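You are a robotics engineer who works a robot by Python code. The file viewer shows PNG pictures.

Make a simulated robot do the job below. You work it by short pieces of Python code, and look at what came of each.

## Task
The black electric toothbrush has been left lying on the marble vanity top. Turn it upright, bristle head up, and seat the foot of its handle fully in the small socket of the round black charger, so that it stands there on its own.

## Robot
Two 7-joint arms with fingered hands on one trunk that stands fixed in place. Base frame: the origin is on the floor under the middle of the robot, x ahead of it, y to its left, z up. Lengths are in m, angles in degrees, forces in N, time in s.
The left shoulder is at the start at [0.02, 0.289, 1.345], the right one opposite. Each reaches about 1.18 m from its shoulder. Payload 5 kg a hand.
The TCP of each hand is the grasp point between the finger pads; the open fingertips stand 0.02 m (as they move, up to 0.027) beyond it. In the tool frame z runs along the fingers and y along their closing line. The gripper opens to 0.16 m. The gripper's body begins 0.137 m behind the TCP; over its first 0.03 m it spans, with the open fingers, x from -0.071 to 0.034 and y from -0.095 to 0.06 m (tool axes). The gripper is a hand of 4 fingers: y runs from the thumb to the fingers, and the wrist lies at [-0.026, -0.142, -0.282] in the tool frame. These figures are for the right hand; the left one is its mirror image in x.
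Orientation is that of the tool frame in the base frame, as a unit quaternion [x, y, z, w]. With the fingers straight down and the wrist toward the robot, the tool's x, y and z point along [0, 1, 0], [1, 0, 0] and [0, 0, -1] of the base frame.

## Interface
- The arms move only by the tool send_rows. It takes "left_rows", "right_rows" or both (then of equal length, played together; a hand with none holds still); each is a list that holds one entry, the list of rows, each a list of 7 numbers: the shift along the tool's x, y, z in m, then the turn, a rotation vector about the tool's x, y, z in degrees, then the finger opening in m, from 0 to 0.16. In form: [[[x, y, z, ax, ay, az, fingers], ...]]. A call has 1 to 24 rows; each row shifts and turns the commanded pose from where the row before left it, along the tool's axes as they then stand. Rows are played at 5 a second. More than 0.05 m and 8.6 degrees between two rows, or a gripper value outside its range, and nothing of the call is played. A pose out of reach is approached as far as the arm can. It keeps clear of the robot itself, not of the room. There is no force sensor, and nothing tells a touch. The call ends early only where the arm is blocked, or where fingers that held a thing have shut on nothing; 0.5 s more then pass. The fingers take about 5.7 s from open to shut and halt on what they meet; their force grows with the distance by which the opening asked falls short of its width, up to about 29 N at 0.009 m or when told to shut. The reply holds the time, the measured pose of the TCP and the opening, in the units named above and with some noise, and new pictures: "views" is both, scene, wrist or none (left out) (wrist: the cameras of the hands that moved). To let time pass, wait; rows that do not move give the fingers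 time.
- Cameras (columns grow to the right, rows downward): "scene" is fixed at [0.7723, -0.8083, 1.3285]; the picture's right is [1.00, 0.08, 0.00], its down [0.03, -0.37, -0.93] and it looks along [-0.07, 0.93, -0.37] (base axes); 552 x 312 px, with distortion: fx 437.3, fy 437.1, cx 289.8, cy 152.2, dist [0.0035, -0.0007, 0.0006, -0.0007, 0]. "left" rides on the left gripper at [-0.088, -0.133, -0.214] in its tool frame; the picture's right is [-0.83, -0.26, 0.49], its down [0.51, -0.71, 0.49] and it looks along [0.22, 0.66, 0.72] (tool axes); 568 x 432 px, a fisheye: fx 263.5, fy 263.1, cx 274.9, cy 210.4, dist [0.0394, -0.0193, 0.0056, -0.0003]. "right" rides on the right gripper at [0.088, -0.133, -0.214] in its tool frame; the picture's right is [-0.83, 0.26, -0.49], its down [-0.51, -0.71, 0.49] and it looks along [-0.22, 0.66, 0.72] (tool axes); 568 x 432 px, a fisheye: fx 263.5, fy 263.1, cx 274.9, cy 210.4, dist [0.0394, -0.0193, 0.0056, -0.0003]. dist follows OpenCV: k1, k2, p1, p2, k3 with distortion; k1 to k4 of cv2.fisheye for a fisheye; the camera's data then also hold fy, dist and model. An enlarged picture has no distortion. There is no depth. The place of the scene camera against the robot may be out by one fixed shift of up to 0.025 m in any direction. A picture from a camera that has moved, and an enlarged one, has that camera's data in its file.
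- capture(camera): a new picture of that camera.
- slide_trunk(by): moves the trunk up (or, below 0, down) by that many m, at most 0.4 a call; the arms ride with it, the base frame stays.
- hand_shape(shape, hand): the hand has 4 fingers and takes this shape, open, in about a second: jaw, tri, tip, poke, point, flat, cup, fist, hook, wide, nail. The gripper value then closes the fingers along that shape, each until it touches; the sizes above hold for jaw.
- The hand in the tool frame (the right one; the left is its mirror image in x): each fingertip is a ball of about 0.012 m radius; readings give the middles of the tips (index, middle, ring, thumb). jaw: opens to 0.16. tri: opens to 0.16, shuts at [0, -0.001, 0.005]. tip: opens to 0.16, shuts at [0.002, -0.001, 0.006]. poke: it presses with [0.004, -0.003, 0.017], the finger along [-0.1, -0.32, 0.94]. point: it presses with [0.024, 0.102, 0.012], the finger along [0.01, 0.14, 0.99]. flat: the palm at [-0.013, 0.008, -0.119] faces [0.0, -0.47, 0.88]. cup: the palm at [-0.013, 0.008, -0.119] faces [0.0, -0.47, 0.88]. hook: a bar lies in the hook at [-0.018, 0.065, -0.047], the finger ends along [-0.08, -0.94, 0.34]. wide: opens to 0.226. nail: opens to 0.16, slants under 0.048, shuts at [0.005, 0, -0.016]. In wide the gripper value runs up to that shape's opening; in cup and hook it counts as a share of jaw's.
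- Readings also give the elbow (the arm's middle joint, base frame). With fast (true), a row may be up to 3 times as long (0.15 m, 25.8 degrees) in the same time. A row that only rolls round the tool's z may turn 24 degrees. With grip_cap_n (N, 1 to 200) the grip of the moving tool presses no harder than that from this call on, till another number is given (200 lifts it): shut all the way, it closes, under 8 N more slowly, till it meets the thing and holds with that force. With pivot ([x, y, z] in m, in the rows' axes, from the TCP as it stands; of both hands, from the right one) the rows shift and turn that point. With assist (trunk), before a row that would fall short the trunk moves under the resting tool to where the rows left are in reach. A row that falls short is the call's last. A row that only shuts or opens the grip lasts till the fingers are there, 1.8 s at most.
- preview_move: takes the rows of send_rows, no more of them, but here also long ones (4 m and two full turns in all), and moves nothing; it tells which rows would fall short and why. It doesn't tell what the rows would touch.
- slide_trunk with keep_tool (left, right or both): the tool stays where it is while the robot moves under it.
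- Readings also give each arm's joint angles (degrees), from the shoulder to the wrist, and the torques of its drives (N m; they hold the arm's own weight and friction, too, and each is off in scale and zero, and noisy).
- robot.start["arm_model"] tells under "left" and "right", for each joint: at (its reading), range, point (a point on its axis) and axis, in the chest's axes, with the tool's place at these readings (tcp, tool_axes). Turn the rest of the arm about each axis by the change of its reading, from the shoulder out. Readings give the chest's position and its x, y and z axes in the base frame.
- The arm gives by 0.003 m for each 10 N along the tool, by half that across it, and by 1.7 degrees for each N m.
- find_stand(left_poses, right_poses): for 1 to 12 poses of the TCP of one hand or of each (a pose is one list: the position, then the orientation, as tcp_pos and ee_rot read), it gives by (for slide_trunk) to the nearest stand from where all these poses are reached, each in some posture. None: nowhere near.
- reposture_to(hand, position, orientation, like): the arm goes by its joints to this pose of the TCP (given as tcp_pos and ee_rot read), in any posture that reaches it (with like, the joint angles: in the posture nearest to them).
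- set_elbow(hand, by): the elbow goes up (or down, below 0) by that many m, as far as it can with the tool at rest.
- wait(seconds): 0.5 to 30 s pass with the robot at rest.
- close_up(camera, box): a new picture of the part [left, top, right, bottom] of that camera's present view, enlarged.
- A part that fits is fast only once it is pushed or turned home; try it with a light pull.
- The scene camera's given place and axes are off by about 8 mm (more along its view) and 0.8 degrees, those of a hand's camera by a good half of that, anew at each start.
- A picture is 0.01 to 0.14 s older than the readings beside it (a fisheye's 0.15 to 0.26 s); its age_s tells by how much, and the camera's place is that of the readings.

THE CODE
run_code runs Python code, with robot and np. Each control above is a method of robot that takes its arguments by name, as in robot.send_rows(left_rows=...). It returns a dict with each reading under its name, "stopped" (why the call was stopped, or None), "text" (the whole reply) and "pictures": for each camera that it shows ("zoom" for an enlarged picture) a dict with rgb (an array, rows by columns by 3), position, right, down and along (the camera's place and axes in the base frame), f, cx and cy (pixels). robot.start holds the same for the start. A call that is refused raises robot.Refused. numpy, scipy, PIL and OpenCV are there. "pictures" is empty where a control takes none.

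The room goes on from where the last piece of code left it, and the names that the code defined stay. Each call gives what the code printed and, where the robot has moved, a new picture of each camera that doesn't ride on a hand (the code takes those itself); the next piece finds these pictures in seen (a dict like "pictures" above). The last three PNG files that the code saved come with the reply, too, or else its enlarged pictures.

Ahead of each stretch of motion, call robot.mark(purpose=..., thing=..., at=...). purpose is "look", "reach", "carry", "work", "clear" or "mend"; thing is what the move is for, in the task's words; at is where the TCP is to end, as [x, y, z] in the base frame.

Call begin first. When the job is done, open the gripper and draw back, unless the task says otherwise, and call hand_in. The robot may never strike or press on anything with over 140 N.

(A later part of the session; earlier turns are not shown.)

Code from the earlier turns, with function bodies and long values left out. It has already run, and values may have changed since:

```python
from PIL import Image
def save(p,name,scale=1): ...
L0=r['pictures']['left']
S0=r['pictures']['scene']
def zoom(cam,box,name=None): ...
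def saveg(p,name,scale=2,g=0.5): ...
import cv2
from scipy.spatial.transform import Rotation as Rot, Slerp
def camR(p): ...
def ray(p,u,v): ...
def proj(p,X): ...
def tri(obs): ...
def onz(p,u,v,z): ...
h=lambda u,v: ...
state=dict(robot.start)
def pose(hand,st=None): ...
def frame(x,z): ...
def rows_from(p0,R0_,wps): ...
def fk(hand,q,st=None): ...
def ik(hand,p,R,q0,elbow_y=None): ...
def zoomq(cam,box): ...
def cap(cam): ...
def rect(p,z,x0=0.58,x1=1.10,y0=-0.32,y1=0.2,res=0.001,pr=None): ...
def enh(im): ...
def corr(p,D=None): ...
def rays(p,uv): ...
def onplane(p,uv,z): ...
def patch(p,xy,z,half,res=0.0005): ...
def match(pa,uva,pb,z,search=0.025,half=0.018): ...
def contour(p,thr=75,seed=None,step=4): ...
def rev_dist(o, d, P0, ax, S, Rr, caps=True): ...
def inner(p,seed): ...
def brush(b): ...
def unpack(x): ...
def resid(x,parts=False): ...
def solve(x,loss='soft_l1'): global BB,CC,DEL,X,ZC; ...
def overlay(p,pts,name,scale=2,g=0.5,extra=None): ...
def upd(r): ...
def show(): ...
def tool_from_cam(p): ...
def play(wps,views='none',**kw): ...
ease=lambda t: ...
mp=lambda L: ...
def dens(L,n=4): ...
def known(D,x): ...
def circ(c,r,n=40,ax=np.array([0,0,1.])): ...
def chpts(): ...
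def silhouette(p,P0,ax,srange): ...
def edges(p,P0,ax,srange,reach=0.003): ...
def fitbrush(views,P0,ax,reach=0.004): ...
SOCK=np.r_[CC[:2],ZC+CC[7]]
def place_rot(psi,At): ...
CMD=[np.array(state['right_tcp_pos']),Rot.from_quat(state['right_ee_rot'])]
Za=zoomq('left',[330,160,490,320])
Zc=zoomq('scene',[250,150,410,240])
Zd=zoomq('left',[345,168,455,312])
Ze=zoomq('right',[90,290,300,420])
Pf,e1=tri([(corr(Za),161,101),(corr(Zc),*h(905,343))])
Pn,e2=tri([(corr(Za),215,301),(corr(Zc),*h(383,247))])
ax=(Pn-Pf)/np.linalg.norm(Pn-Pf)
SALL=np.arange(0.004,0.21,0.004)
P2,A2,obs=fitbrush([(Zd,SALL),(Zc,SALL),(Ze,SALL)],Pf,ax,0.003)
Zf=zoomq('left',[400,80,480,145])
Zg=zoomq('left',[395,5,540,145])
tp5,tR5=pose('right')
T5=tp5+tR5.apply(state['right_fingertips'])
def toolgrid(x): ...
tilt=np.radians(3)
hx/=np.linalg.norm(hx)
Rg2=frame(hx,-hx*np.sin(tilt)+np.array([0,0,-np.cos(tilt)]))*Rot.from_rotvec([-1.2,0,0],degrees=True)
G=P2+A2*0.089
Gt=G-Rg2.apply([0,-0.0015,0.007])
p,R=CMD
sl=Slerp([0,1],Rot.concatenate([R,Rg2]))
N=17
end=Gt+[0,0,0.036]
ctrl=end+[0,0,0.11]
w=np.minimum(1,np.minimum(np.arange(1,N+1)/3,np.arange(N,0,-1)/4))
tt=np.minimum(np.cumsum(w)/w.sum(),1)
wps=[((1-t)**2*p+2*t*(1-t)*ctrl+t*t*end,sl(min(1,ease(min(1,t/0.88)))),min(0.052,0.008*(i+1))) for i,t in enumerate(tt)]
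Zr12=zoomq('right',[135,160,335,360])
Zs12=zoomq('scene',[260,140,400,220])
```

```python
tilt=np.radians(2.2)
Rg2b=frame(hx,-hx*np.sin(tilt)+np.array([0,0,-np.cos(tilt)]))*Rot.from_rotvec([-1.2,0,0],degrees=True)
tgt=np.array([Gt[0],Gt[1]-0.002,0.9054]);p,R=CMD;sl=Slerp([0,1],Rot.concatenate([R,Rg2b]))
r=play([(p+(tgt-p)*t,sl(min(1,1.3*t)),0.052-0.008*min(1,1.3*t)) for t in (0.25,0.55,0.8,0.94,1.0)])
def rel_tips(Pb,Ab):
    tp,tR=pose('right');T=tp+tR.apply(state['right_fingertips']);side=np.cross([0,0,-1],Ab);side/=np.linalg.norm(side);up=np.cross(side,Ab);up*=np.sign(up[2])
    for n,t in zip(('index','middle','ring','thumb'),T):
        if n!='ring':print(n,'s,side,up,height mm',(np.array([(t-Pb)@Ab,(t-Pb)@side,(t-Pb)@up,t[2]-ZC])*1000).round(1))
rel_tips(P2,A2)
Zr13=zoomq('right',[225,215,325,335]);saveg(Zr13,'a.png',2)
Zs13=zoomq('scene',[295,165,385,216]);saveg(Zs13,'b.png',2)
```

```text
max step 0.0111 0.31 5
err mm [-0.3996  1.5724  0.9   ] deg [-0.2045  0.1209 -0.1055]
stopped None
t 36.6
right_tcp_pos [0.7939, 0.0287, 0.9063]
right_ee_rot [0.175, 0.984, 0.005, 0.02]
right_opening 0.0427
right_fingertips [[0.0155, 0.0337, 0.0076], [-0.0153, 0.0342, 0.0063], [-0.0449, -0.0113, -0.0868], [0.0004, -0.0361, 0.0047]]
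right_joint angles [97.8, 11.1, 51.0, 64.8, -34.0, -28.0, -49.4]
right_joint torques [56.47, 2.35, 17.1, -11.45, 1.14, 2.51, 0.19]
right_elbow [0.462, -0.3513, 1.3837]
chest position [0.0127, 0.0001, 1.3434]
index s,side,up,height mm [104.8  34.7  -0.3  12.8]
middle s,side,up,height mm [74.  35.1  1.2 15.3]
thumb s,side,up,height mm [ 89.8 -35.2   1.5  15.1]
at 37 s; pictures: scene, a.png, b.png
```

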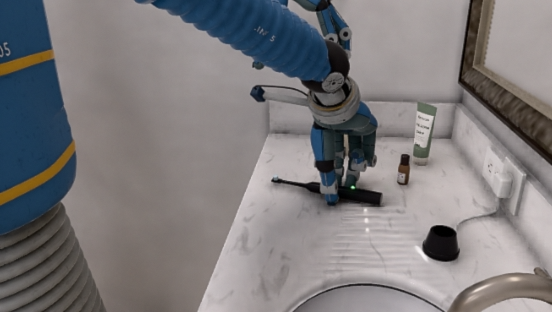

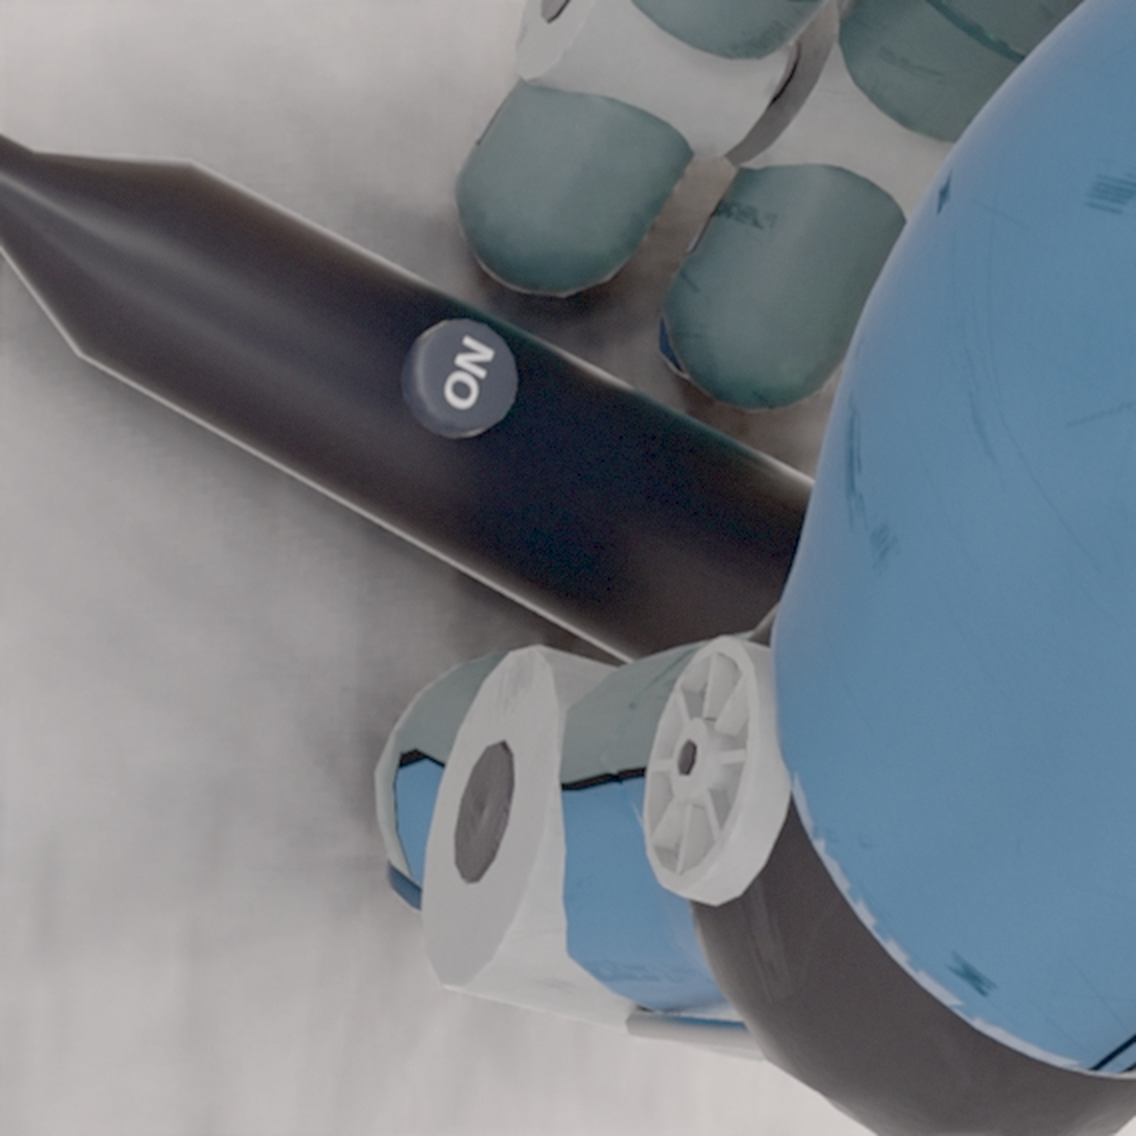

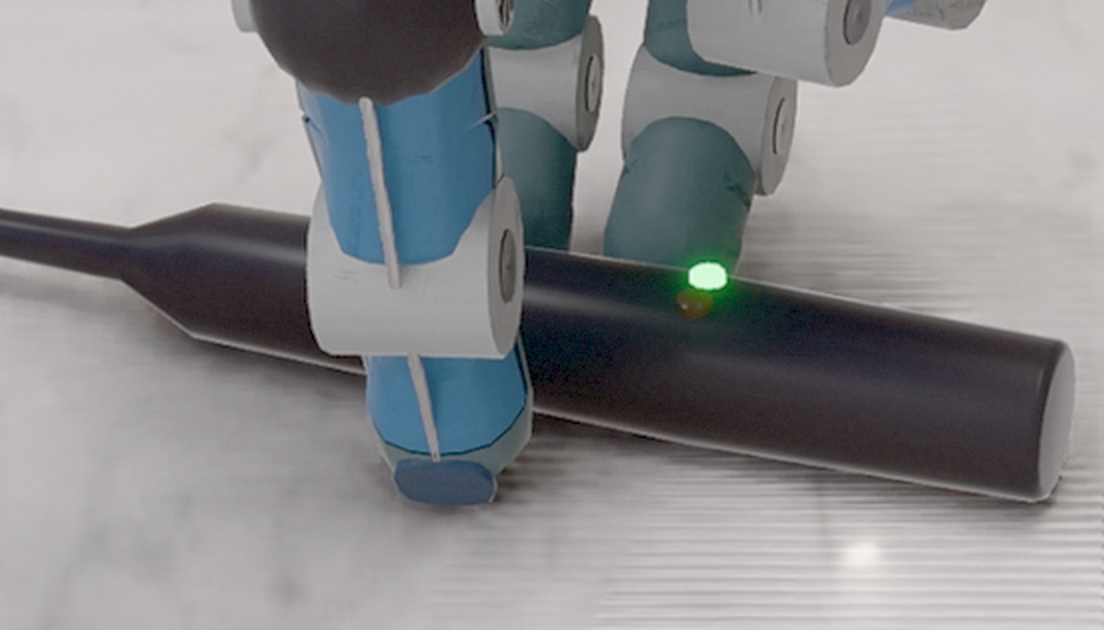

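```python
Rg3=CMD[1]*Rot.from_rotvec([-1.2,0,0],degrees=True)
r=play([(CMD[0]+[0,0,-0.0021],Rg3,0.035)],grip_cap_n=10)
rel_tips(P2,A2)
Zs14=zoomq('scene',[295,165,385,216]);saveg(Zs14,'b.png',2)
```

```text
max step 0.0021 1.2 1
err mm [0.5004 1.1724 1.9   ] deg [-0.4275  0.3742 -0.1304]
stopped None
t 37.4
right_tcp_pos [0.7948, 0.0283, 0.9052]
right_ee_rot [0.175, 0.984, 0.013, 0.02]
right_opening 0.0371
right_fingertips [[0.0151, 0.0271, 0.0047], [-0.016, 0.0273, 0.0051], [-0.0451, -0.0108, -0.0927], [0.0013, -0.0253, 0.0031]]
right_joint angles [97.3, 11.7, 51.6, 65.0, -33.9, -27.6, -50.2]
right_joint torques [54.97, 2.25, 16.94, -10.54, 1.28, 2.69, 0.25]
right_elbow [0.4632, -0.351, 1.3806]
chest position [0.0124, -0.0003, 1.3434]
index s,side,up,height mm [103.5  28.    1.8  15. ]
middle s,side,up,height mm [72.4 28.2  1.6 15.7]
thumb s,side,up,height mm [ 89.8 -24.4   1.8  15.4]
at 37 s; pictures: scene, b.png
```

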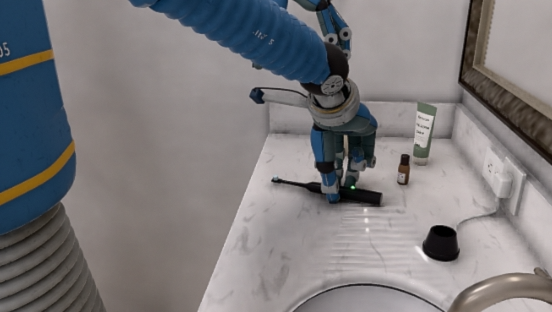

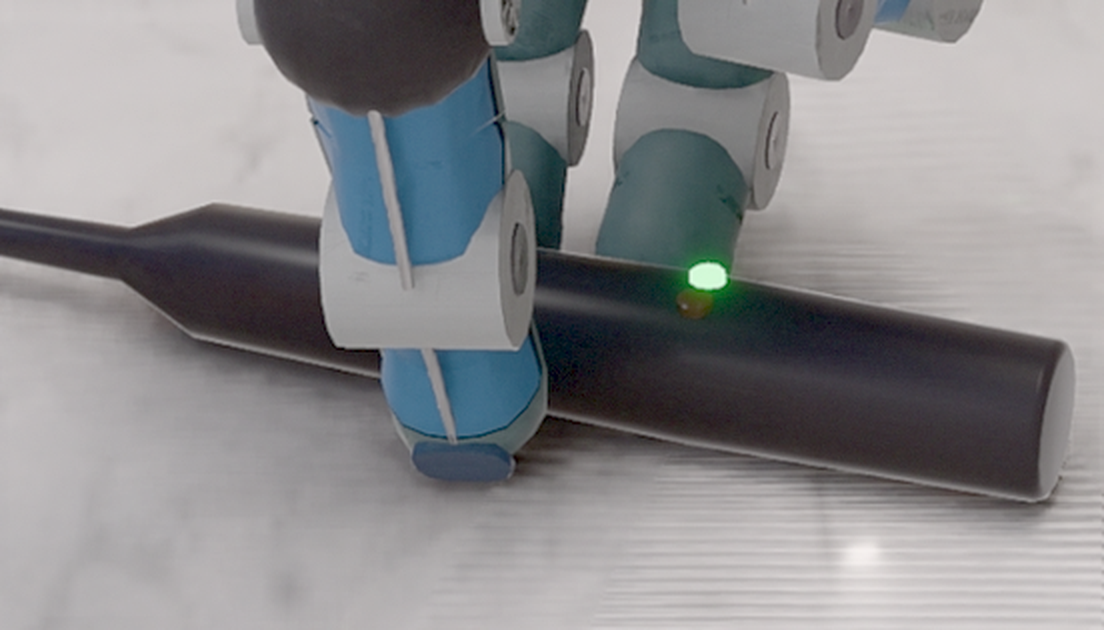

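```python
r=play([(CMD[0],CMD[1],0.0)],grip_cap_n=8)
rel_tips(P2,A2)
for i in range(2):
    upd(robot.wait(seconds=1.0));print(state['t'],state['right_opening'],state['right_fingertips'],state['right_tcp_pos'],state['right_joint torques'])
Zr14=zoomq('right',[135,160,335,360]);saveg(Zr14,'a.png',2)
Zs14=zoomq('scene',[260,140,400,220]);saveg(Zs14,'b.png',2)
SA=np.r_[np.arange(0.004,0.052,0.004),np.arange(0.128,0.21,0.004)];SH=np.arange(0.128,0.21,0.004)
P3,A3,obs=fitbrush([(Zs14,SA),(Zr14,SH)],P2,A2);print(P3,A3);rel_tips(P3,A3)
```

```text
max step 0.0 0.0 1
err mm [0.3004 1.5724 2.1   ] deg [-0.4275  0.3742 -0.1304]
stopped None
t 38.8
right_tcp_pos [0.7946, 0.0287, 0.9054]
right_ee_rot [0.175, 0.984, 0.013, 0.02]
right_opening 0.0313
right_fingertips [[0.0147, 0.0249, 0.005], [-0.0152, 0.0259, 0.0043], [-0.0453, -0.0076, -0.1015], [0.0008, -0.0244, 0.003]]
right_joint angles [97.3, 11.8, 51.6, 65.1, -33.9, -27.5, -50.2]
right_joint torques [54.29, 1.74, 16.83, -10.74, 1.16, 2.64, 0.21]
right_elbow [0.4632, -0.351, 1.3806]
chest position [0.0115, 0.0012, 1.343]
index s,side,up,height mm [103.4  26.1   1.7  14.9]
middle s,side,up,height mm [73.5 27.1  2.5 16.6]
thumb s,side,up,height mm [ 89.6 -23.2   2.1  15.7]
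39.8 0.0294 [[0.0152, 0.0249, 0.0055], [-0.0152, 0.0259, 0.0043], [-0.0446, -0.0067, -0.1029], [0.0014, -0.0239, 0.0041]] [0.7934, 0.0281, 0.9068] [54.67, 1.46, 15.74, -9.79, 1.07, 2.56, 0.23]
40.8 0.026 [[0.0156, 0.0238, 0.006], [-0.0155, 0.0254, 0.0062], [-0.0446, -0.0067, -0.1029], [0.0014, -0.0239, 0.0041]] [0.7935, 0.0283, 0.9071] [54.67, 2.33, 16.01, -10.43, 0.94, 2.6, 0.23]
n [32, 16] rms mm [0.21, 0.17]
[ 0.8763 -0.0046  0.9024] [-0.9296  0.3666 -0.0379]
index s,side,up,height mm [105.   23.9   2.9  15.5]
middle s,side,up,height mm [73.9 26.2  2.6 16.4]
thumb s,side,up,height mm [ 89.8 -23.5   3.1  16.3]
at 41 s; pictures: scene, a.png, b.png
```

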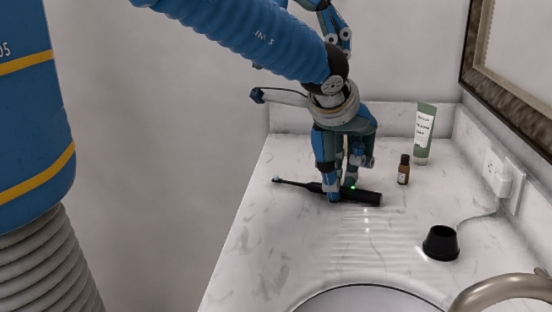

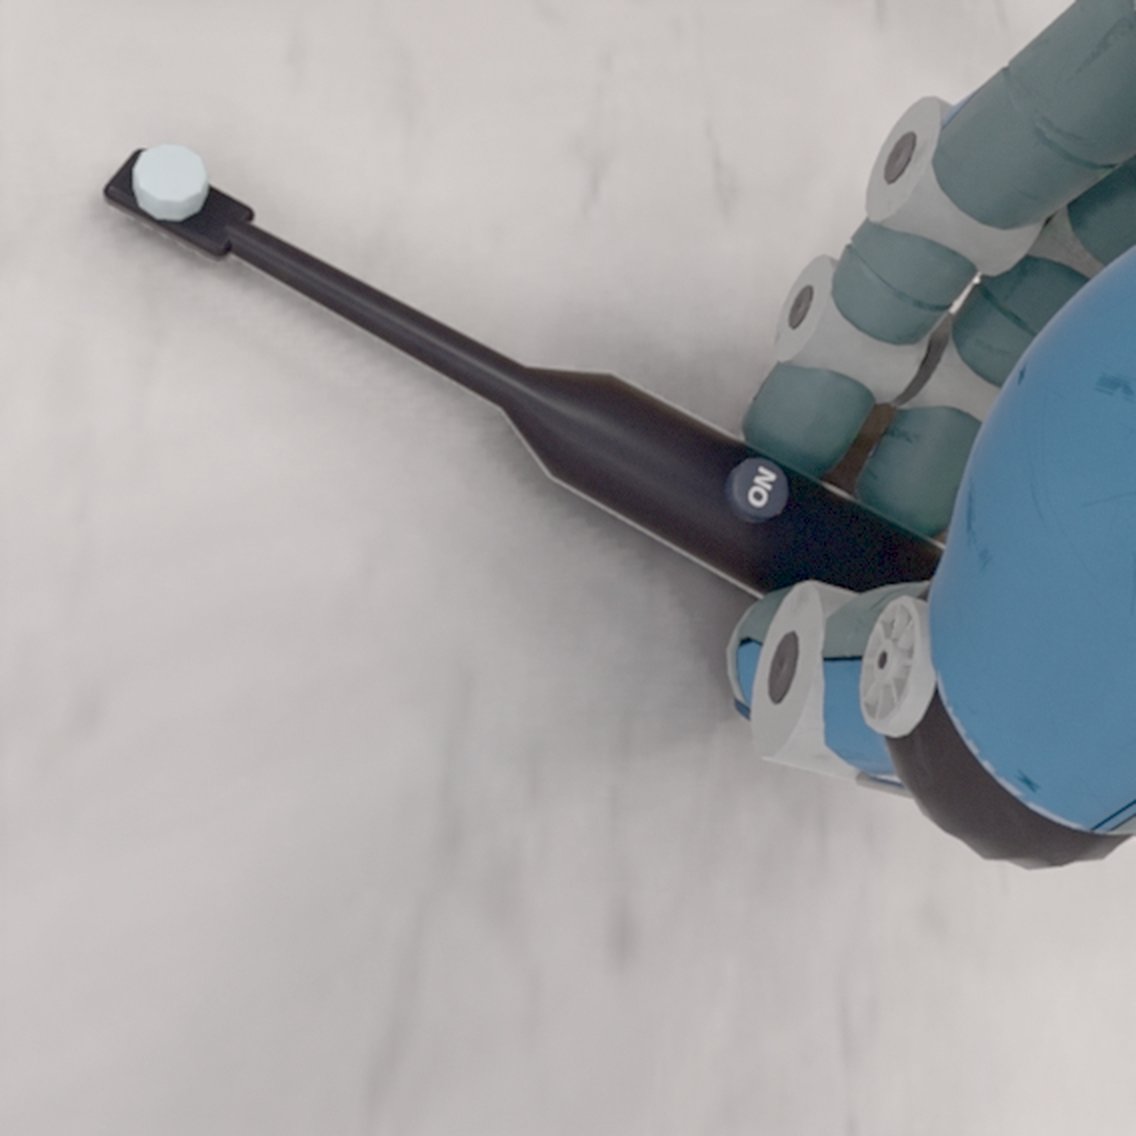

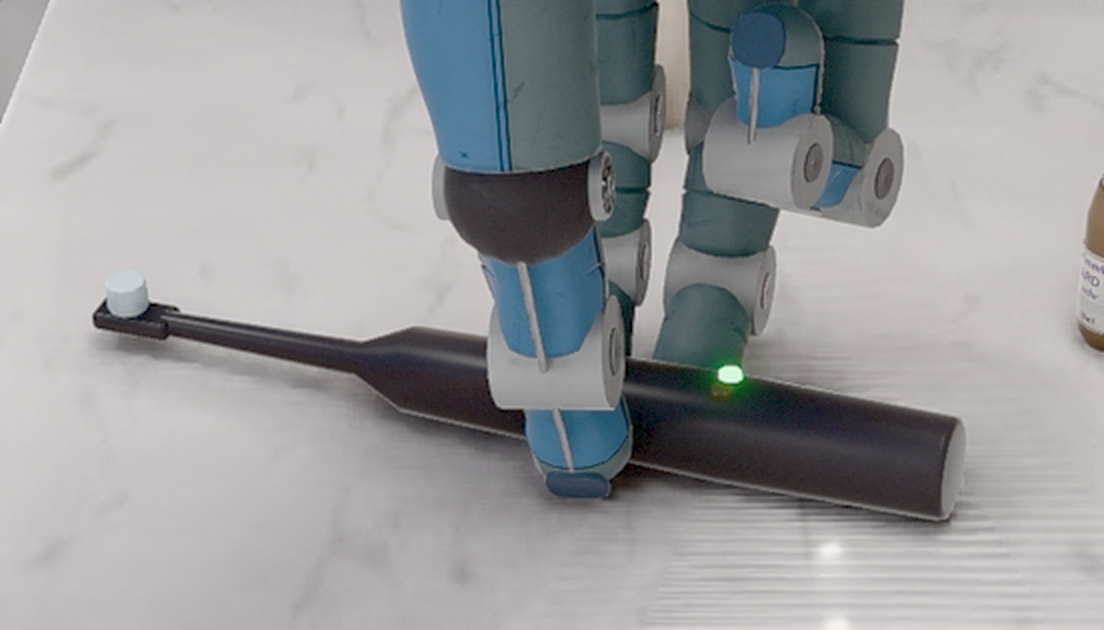

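```python
robot.mark(purpose='carry',thing='black electric toothbrush',at=[0.962,-0.15,0.99])
BOXH=[215,215,305,305]
H0=zoomq('right',BOXH)
p=CMD[0].copy();R=CMD[1]
r=play([(p+[0,0,dz],R,0.0) for dz in (0.004,0.010,0.018,0.026)])
H1=zoomq('right',BOXH);Zr15=zoomq('right',[135,160,335,360]);Zs15=zoomq('scene',[260,135,400,215])
P4,A4,obs=fitbrush([(Zs15,SA),(Zr15,SH)],P3+[0,0,pose('right')[0][2]-0.9071],A3);print(P4,A4);rel_tips(P4,A4)
tp,tR=pose('right');print('tool',tR.inv().apply(P4-tp),tR.inv().apply(A4))
def diffim(a,b,name):
    d=np.dstack([cv2.cvtColor(p['rgb'],cv2.COLOR_RGB2GRAY) for p in (a,b,b)])
    Image.fromarray(cv2.resize((255*(d/255.)**.5).astype(np.uint8),None,fx=2,fy=2,interpolation=cv2.INTER_CUBIC)).save(name)
diffim(H0,H1,'a.png');saveg(Zs15,'b.png')
```

```text
max step 0.008 0.0 4
err mm [-0.7996  1.3724  0.1   ] deg [-0.2417  0.1086 -0.1292]
stopped None
t 42.0
right_tcp_pos [0.7935, 0.0285, 0.9294]
right_ee_rot [0.175, 0.984, 0.015, 0.022]
right_opening 0.0256
right_fingertips [[0.015, 0.0243, 0.0061], [-0.0155, 0.0254, 0.0062], [-0.0446, -0.0067, -0.1029], [0.0014, -0.0239, 0.0041]]
right_joint angles [99.7, 12.3, 51.3, 67.0, -33.5, -27.7, -49.1]
right_joint torques [58.24, 2.4, 18.58, -12.25, 1.41, 2.82, 0.27]
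right_elbow [0.458, -0.3594, 1.3988]
chest position [0.012, 0.0013, 1.343]
n [64, 35] rms mm [0.29, 0.31]
[ 0.8772 -0.0022  0.9224] [-0.9376  0.3474 -0.0136]
index s,side,up,height mm [103.9  24.2   2.6  37.8]
middle s,side,up,height mm [73.5 25.4  3.3 38.9]
thumb s,side,up,height mm [ 90.3 -24.    3.2  38.5]
tool [-0.0888 -0.0003  0.0104] [ 0.9997  0.003  -0.0244]
at 42 s; pictures: scene, a.png, b.png
```

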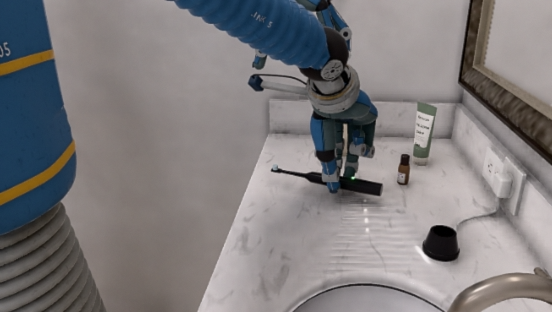

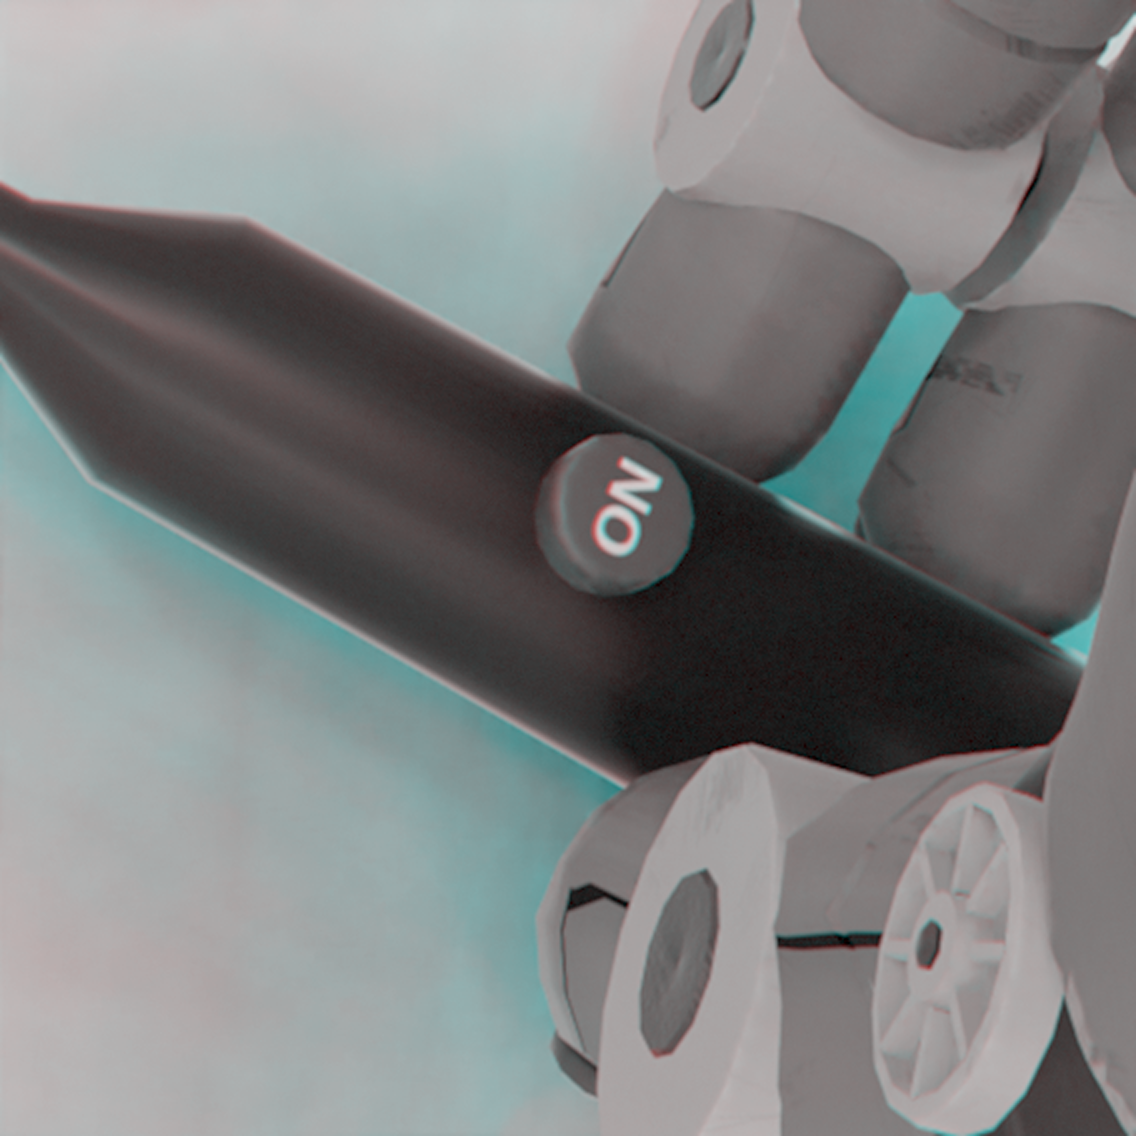

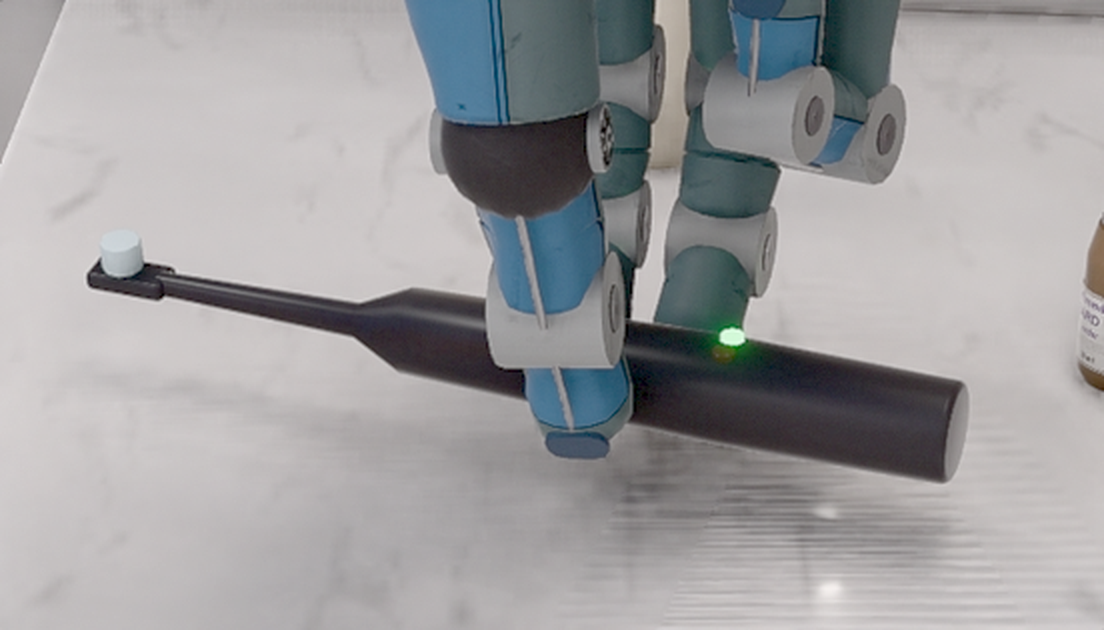

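```python
BOXT=[140,190,205,245]
T1=zoomq('right',BOXT)
def shift(a,b,c,half=30,search=25):
    ga,gb=[cv2.GaussianBlur(np.minimum(cv2.cvtColor(p['rgb'],cv2.COLOR_RGB2GRAY),110).astype(np.float32),(0,0),1) for p in (a,b)]
    u,v=c;T=ga[v-half:v+half+1,u-half:u+half+1];I=gb[v-half-search:v+half+search+1,u-half-search:u+half+search+1]
    cc=cv2.matchTemplate(I,T,cv2.TM_CCOEFF_NORMED);j,i=np.unravel_index(cc.argmax(),cc.shape)
    if min(i,j)==0 or max(i,j)==len(cc)-1:return 'out',cc.max()
    di=.5*(cc[j,i-1]-cc[j,i+1])/(cc[j,i-1]-2*cc[j,i]+cc[j,i+1]);dj=.5*(cc[j-1,i]-cc[j+1,i])/(cc[j-1,i]-2*cc[j,i]+cc[j+1,i])
    return (np.array([i+di-search,j+dj-search])/a['f']*250).round(2),round(float(cc.max()),2)
upd(robot.wait(seconds=2.0));print(state['t'],state['right_opening'],state['right_fingertips'])
H2=zoomq('right',BOXH);T2=zoomq('right',BOXT);Zr16=zoomq('right',[135,160,335,360])
print('button mm',shift(H0,H1,(312,255)),shift(H1,H2,(312,255)))
print('thumb hub',shift(H0,H1,(340,480)),shift(H1,H2,(340,480)))
print('head',shift(Zr14,Zr15,(88,100),40,20),shift(Zr15,Zr16,(88,100),40,20))
diffim(H1,H2,'a.png');diffim(T1,T2,'b.png')
```

```text
44.0 0.0256 [[0.015, 0.0243, 0.0061], [-0.0155, 0.0254, 0.0062], [-0.0446, -0.0067, -0.1029], [0.0014, -0.0239, 0.0041]]
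button mm (array([0.28, 0.07]), 0.99) (array([0., 0.]), 1.0)
thumb hub (array([0.04, 0.22]), 1.0) (array([0., 0.]), 1.0)
head (array([-0.06, -1.  ]), 0.96) (array([-0.  , -0.01]), 1.0)
at 44 s; pictures: scene, a.png, b.png
```

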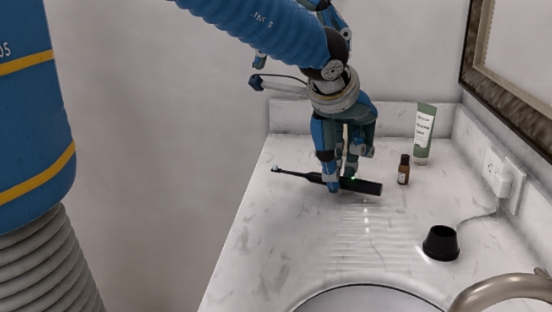

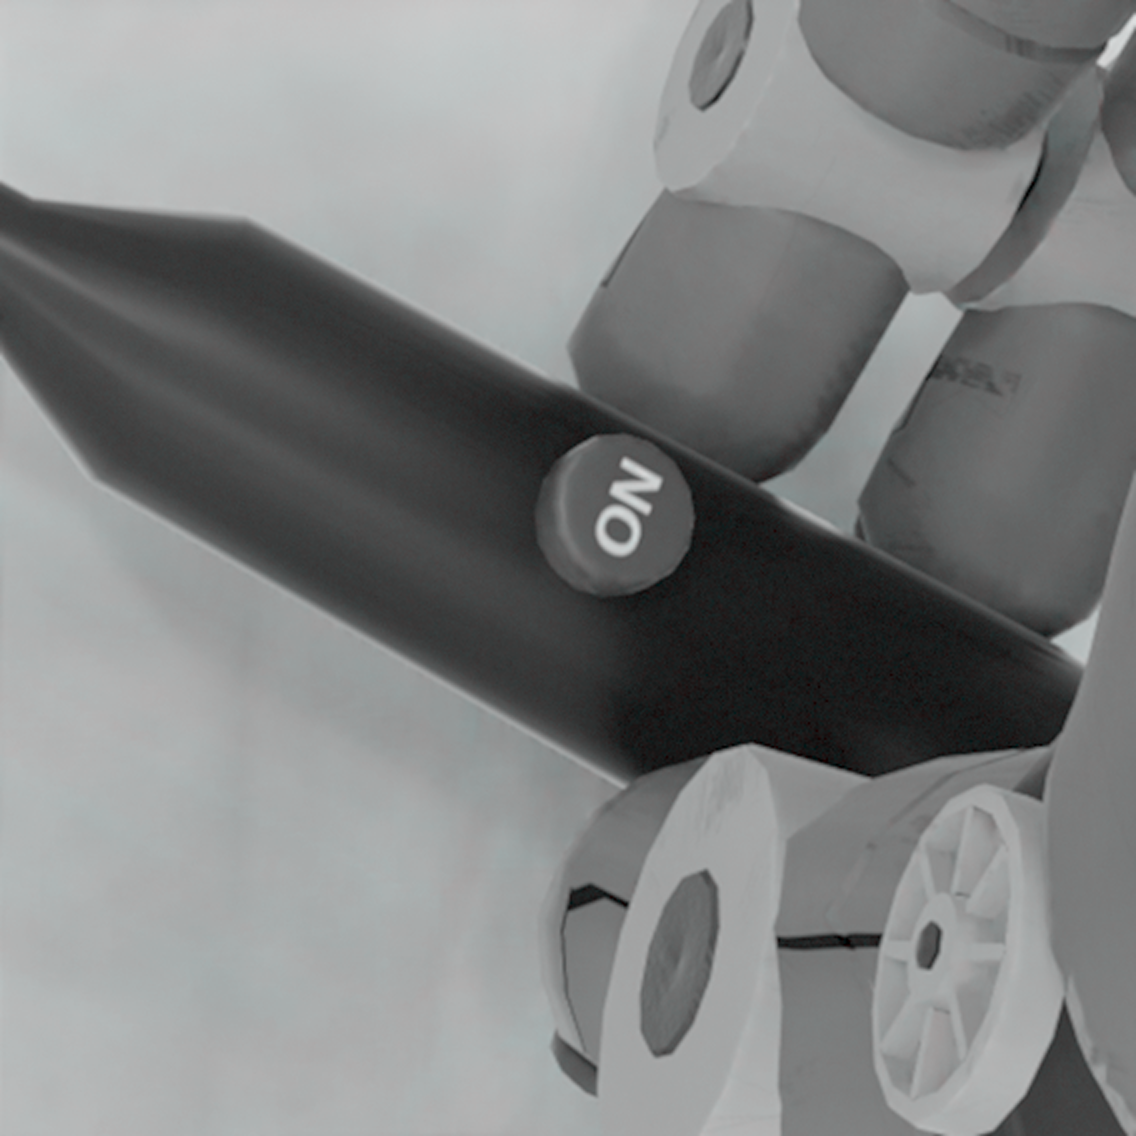

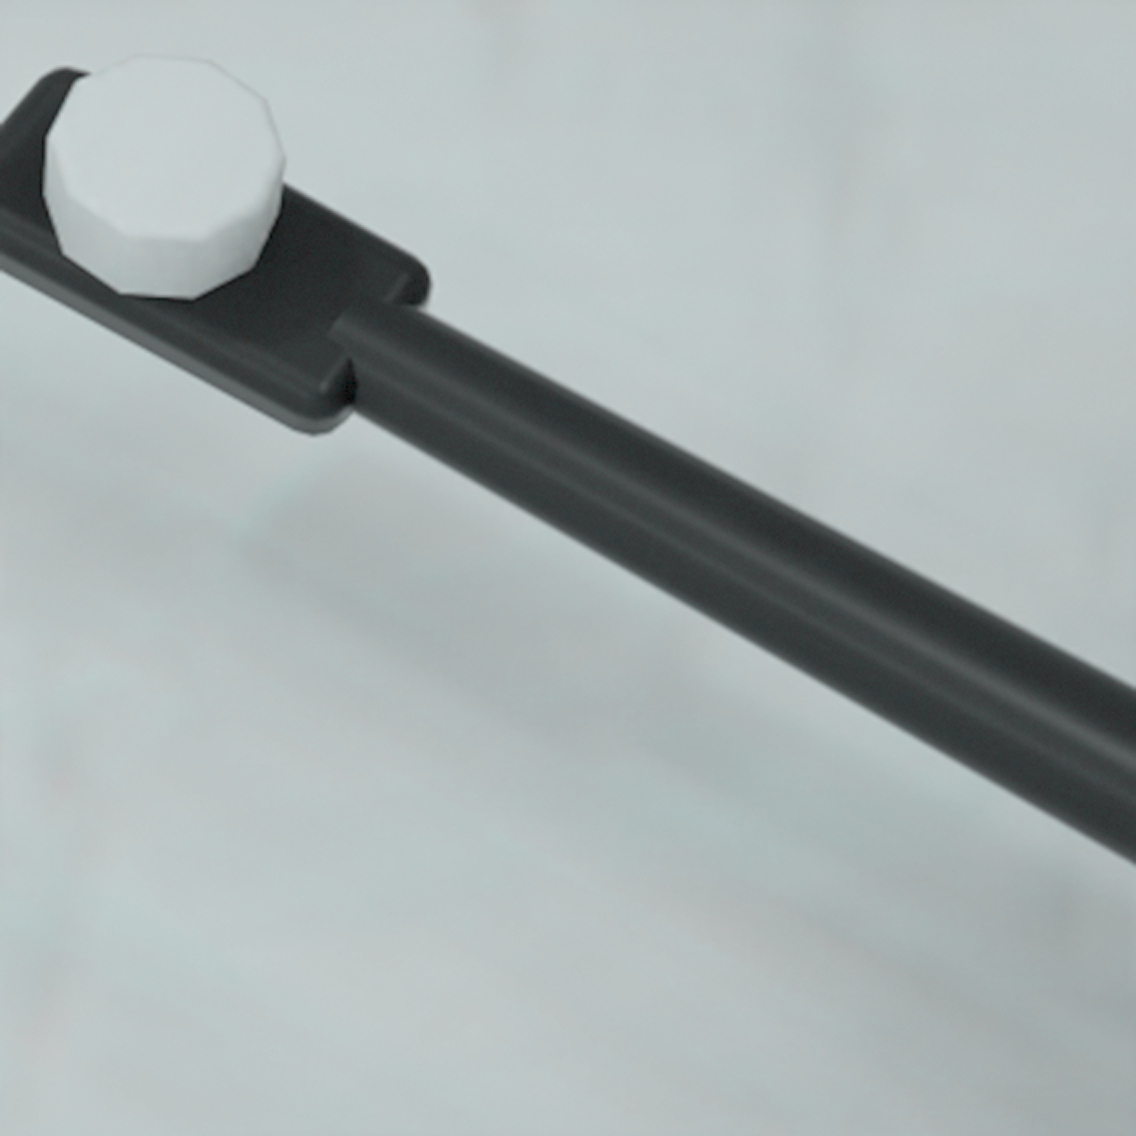

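```python
tp,tR=pose('right');Ft=tR.inv().apply(P4-tp);At=tR.inv().apply(A4)
Rs=CMD[1];Fs=CMD[0]+Rs.apply(Ft);a0=Rs.apply(At)
yaw0=np.degrees(np.arctan2(a0[1],a0[0]));wv=np.cross(a0,[0,0,1]);pitch=np.arccos(a0[2]);wv/=np.linalg.norm(wv)
PSI=52
Fe=SOCK+[0,0,0.028]-np.array([-0.0008,0.0014,0.0005])
def path(t):
    R=Rot.from_rotvec([0,0,np.radians(PSI-yaw0)*t])*Rot.from_rotvec(wv*pitch*t)*Rs
    F=Fs+(Fe-Fs)*t+np.array([0,0,0.02])*np.sin(np.pi*t**1.4)
    return F-R.apply(Ft),R,0.0
q=np.array(state['right_joint angles'])
seq=[path(t) for t in np.linspace(0,1,13)[1:]];seq.append((seq[-1][0]-[0,0,0.06],seq[-1][1],0.0))
for P,Rr,_ in seq:
    q=ik('right',P,Rr,q);J=fk('right',q)[2]
    print(P.round(3),'foot',(P+Rr.apply(Ft)).round(3),'head',(P+Rr.apply(Ft+At*.245)).round(3),'wrist',J[5].round(3),'elb',J[3].round(2),q.round(0))
print(robot.preview_move(right_rows=[rows_from(*CMD,seq)])['text'])
print('spout tip',onplane(corr(L0),h(1022,115),0.97),onplane(corr(L0),h(1022,115),1.0))
o,d=rays(corr(L0),[h(1022,115),h(975,58),h(915,105)]);print(o+d*((np.array([-0.41,-0.41,-0.355])-o[1])/d[:,1])[:,None])
o,d=rays(corr(S0),[h(1040,548),h(905,610)]);print(o+d*((-0.41-o[1])/d[:,1])[:,None])
```

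```text
[0.809 0.027 0.945] foot [ 0.885 -0.016  0.927] head [0.673 0.103 0.955] wrist [ 0.779 -0.133  1.217] elb [ 0.47 -0.35  1.38] [ 98.  11.  53.  59. -29. -33. -44.]
[0.826 0.024 0.963] foot [ 0.892 -0.028  0.933] head [0.705 0.119 0.993] wrist [ 0.8   -0.152  1.225] elb [ 0.47 -0.35  1.38] [ 97.  11.  53.  54. -25. -36. -37.]
[0.845 0.018 0.98 ] foot [ 0.899 -0.041  0.939] head [0.745 0.126 1.03 ] wrist [ 0.815 -0.176  1.228] elb [ 0.47 -0.35  1.37] [ 96.  12.  54.  50. -21. -37. -31.]
[0.865 0.008 0.996] foot [ 0.906 -0.053  0.945] head [0.787 0.124 1.065] wrist [ 0.823 -0.205  1.227] elb [ 0.46 -0.36  1.36] [ 95.  13.  55.  48. -17. -37. -25.]
[ 0.886 -0.005  1.011] foot [ 0.914 -0.065  0.951] head [0.831 0.113 1.098] wrist [ 0.823 -0.236  1.22 ] elb [ 0.46 -0.38  1.36] [ 94.  16.  56.  49. -13. -34. -20.]
[ 0.905 -0.022  1.025] foot [ 0.921 -0.078  0.957] head [0.873 0.091 1.128] wrist [ 0.814 -0.265  1.207] elb [ 0.45 -0.41  1.35] [ 93.  20.  58.  52.  -9. -28. -16.]
[ 0.922 -0.042  1.036] foot [ 0.928 -0.09   0.96 ] head [0.91  0.06  1.154] wrist [ 0.797 -0.29   1.189] elb [ 0.44 -0.44  1.34] [ 91.  25.  61.  57.  -6. -21. -14.]
[ 0.936 -0.064  1.044] foot [ 0.935 -0.102  0.963] head [0.939 0.022 1.174] wrist [ 0.773 -0.307  1.165] elb [ 0.43 -0.48  1.31] [ 87.  30.  68.  62.  -3. -12. -14.]
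[ 0.947 -0.088  1.048] foot [ 0.942 -0.114  0.963] head [ 0.96  -0.021  1.189] wrist [ 0.746 -0.316  1.136] elb [ 0.4  -0.51  1.27] [ 79.  34.  80.  68.  -3.  -2. -16.]
[ 0.955 -0.112  1.049] foot [ 0.949 -0.127  0.961] head [ 0.971 -0.067  1.198] wrist [ 0.717 -0.315  1.101] elb [ 0.37 -0.53  1.2 ] [ 66.  36.  98.  72. -10.   7. -16.]
[ 0.958 -0.136  1.047] foot [ 0.956 -0.139  0.958] head [ 0.972 -0.111  1.201] wrist [ 0.689 -0.303  1.063] elb [ 0.34 -0.51  1.12] [ 52.  34. 117.  75. -23.  14. -12.]
[ 0.958 -0.158  1.042] foot [ 0.963 -0.151  0.953] head [ 0.963 -0.151  1.198] wrist [ 0.667 -0.281  1.021] elb [ 0.3  -0.47  1.04] [ 39.  27. 134.  76. -41.  18.  -5.]
[ 0.958 -0.158  0.982] foot [ 0.963 -0.151  0.893] head [ 0.963 -0.151  1.138] wrist [ 0.667 -0.281  0.961] elb [ 0.28 -0.41  1.  ] [ 32.  19. 147.  69. -59.   9.  -1.]
every row is in reach
right fingertips at the last pose, as now bent (base frame): [[0.98, -0.167, 0.998], [0.981, -0.169, 0.967], [0.885, -0.231, 0.94], [0.942, -0.138, 0.983]]
spout tip [[ 0.9326 -0.4436  0.97  ]] [[ 0.9032 -0.3987  1.    ]]
[[ 0.9106 -0.41    0.9924]
 [ 0.9797 -0.41    1.0394]
 [ 1.0399 -0.355   0.9709]]
[[ 0.9613 -0.41    1.0419]
 [ 0.9019 -0.41    0.9982]]
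at 44 s; pictures: scene
```

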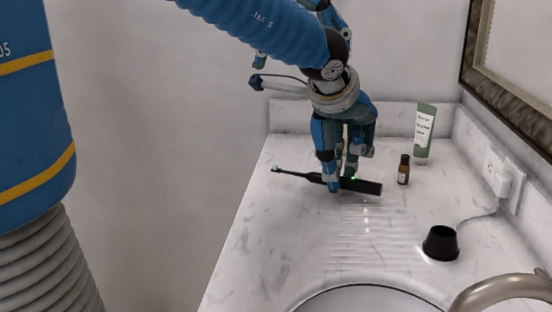

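```python
def ramp(N,a=3,b=3):
    w=np.minimum(1,np.minimum(np.arange(1,N+1)/a,np.arange(N,0,-1)/b));return np.minimum(np.cumsum(w)/w.sum(),1)
r=play([path(0.38*t) for t in ramp(15,4,2)],grip_cap_n=8)
H3=zoomq('right',BOXH);Zr17=zoomq('right',[135,160,335,360])
print('button mm',shift(H2,H3,(312,255)),'thumb hub',shift(H2,H3,(340,480)),'head',shift(Zr16,Zr17,(88,100),40,20))
diffim(H2,H3,'a.png');saveg(Zr17,'b.png')
```

```text
max step 0.01 4.12 15
err mm [0.9309 3.2646 1.3623] deg [-0.0817 -0.0728  0.1193]
stopped None
t 47.6
right_tcp_pos [0.8778, 0.0045, 1.0062]
right_ee_rot [0.492, 0.825, 0.159, -0.229]
right_opening 0.0236
right_fingertips [[0.015, 0.0243, 0.0061], [-0.0153, 0.0238, 0.0063], [-0.0446, -0.0067, -0.1029], [0.0016, -0.0236, 0.0047]]
right_joint angles [95.7, 15.8, 55.6, 51.8, -16.4, -33.3, -20.6]
right_joint torques [63.41, 1.26, 17.85, -12.43, 2.14, 2.24, 0.14]
right_elbow [0.4576, -0.3824, 1.3682]
chest position [0.0122, -0.0006, 1.3445]
button mm (array([-0.28,  0.06]), 0.98) thumb hub (array([-0.49, -0.82]), 0.98) head (array([ 1.94, -2.2 ]), 0.97)
at 48 s; pictures: scene, a.png, b.png
```

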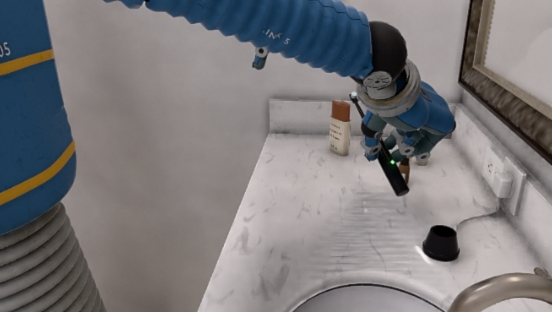

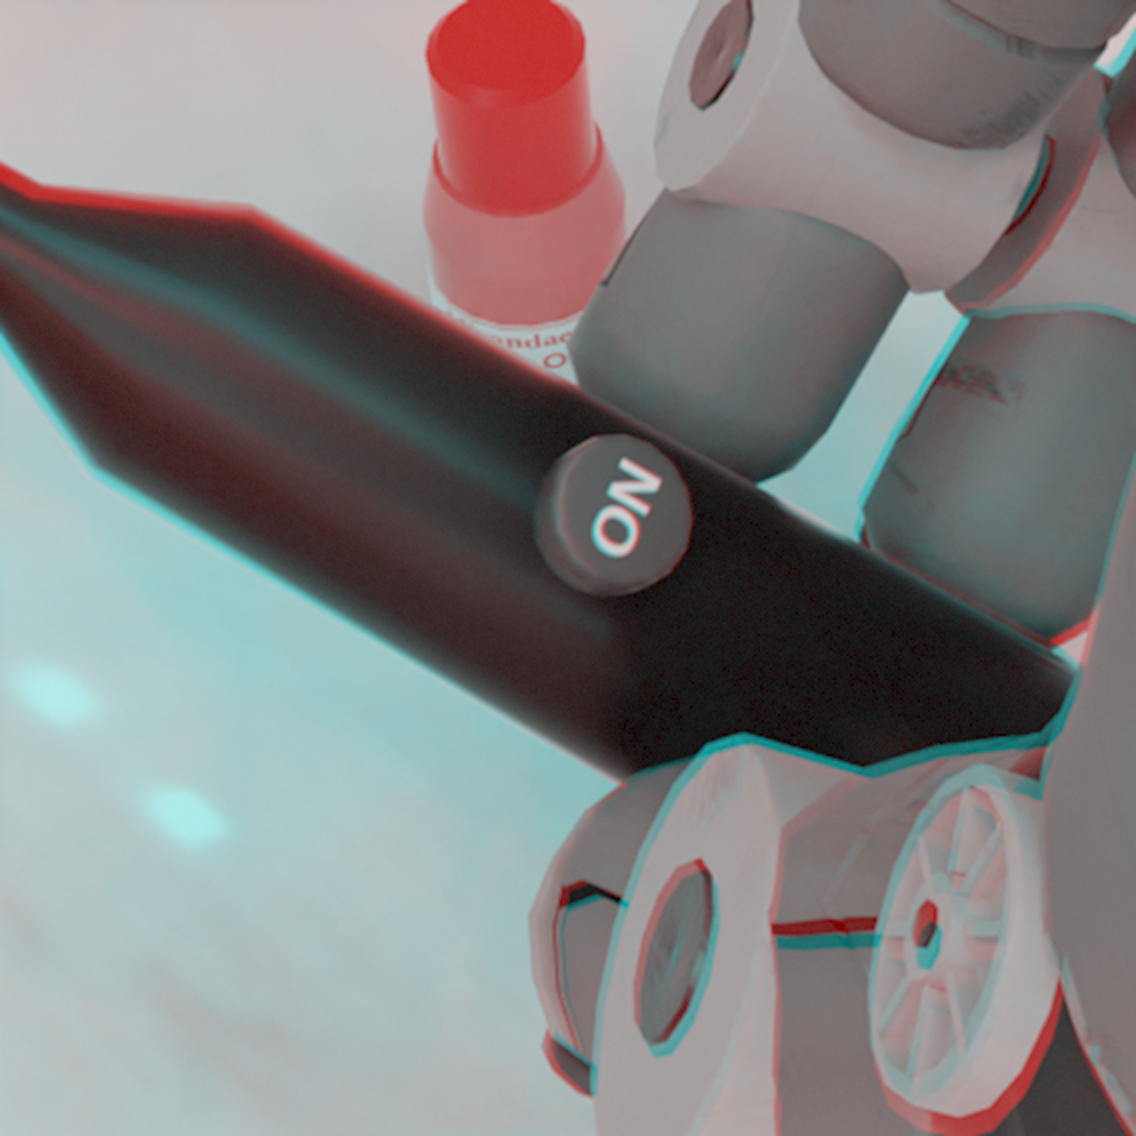

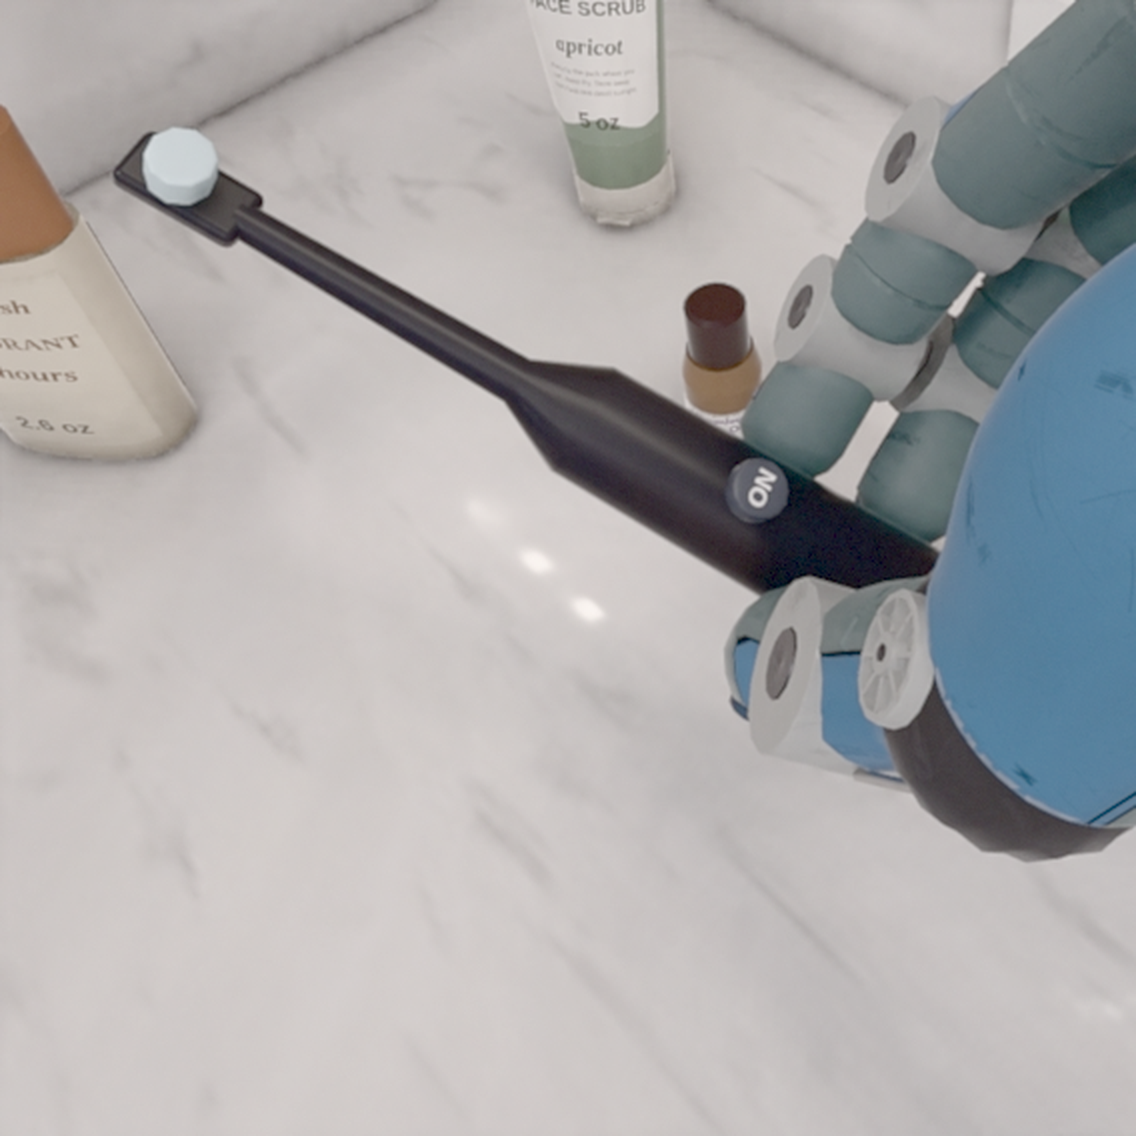

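```python
def autobox(cam,P,pad=8):
    p=corr(cap(cam));uv=proj(p,P);H,W=p['rgb'].shape[:2]
    return [max(0,uv[:,0].min()-pad),max(0,uv[:,1].min()-pad),min(W-1,uv[:,0].max()+pad),min(H-1,uv[:,1].max()+pad)]
def inhand(cams=('scene','left'),sr=None):
    global Ft,At
    tp,tR=pose('right');Pb,Ab=tp+tR.apply(Ft),tR.apply(At)
    V=[(zoomq(c,autobox(c,[Pb,Pb+Ab*0.245],14)),SA if sr is None else sr) for c in cams]+[(zoomq('right',[135,160,335,360]),SH)]
    Pb,Ab,obs=fitbrush(V,Pb,Ab);print('foot',Pb,'axis',Ab)
    Ft,At=tR.inv().apply(Pb-tp),tR.inv().apply(Ab);print('tool',Ft,At)
    for n,t in zip(('index','middle','ring','thumb'),np.array(state['right_fingertips'])):
        if n!='ring':
            w=t-Ft;print(n,'s',round(w@At*1000,1),'offset',((w-At*(w@At))*1000).round(1))
    for (p,e),n in zip(obs,'abc'):overlay(p,proj(corr(p),np.array([a for a,_ in silhouette(p,Pb,Ab,SALL)])),n+'.png',extra=e)
    return Pb,Ab
Pb,Ab=inhand()
```

```text
n [29, 36, 41] rms mm [0.38, 0.36, 0.35]
foot [ 0.9091 -0.0597  0.9466] axis [-0.3758  0.7485  0.5463]
tool [-0.0921 -0.0045  0.0121] [ 0.9992  0.0364 -0.0134]
index s 108.2 offset [-1.  24.8 -4.6]
middle s 77.9 offset [-1.  25.4 -4.8]
thumb s 93.0 offset [  0.7 -22.5  -6.2]
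at 48 s; pictures: a.png, b.png, c.png
```

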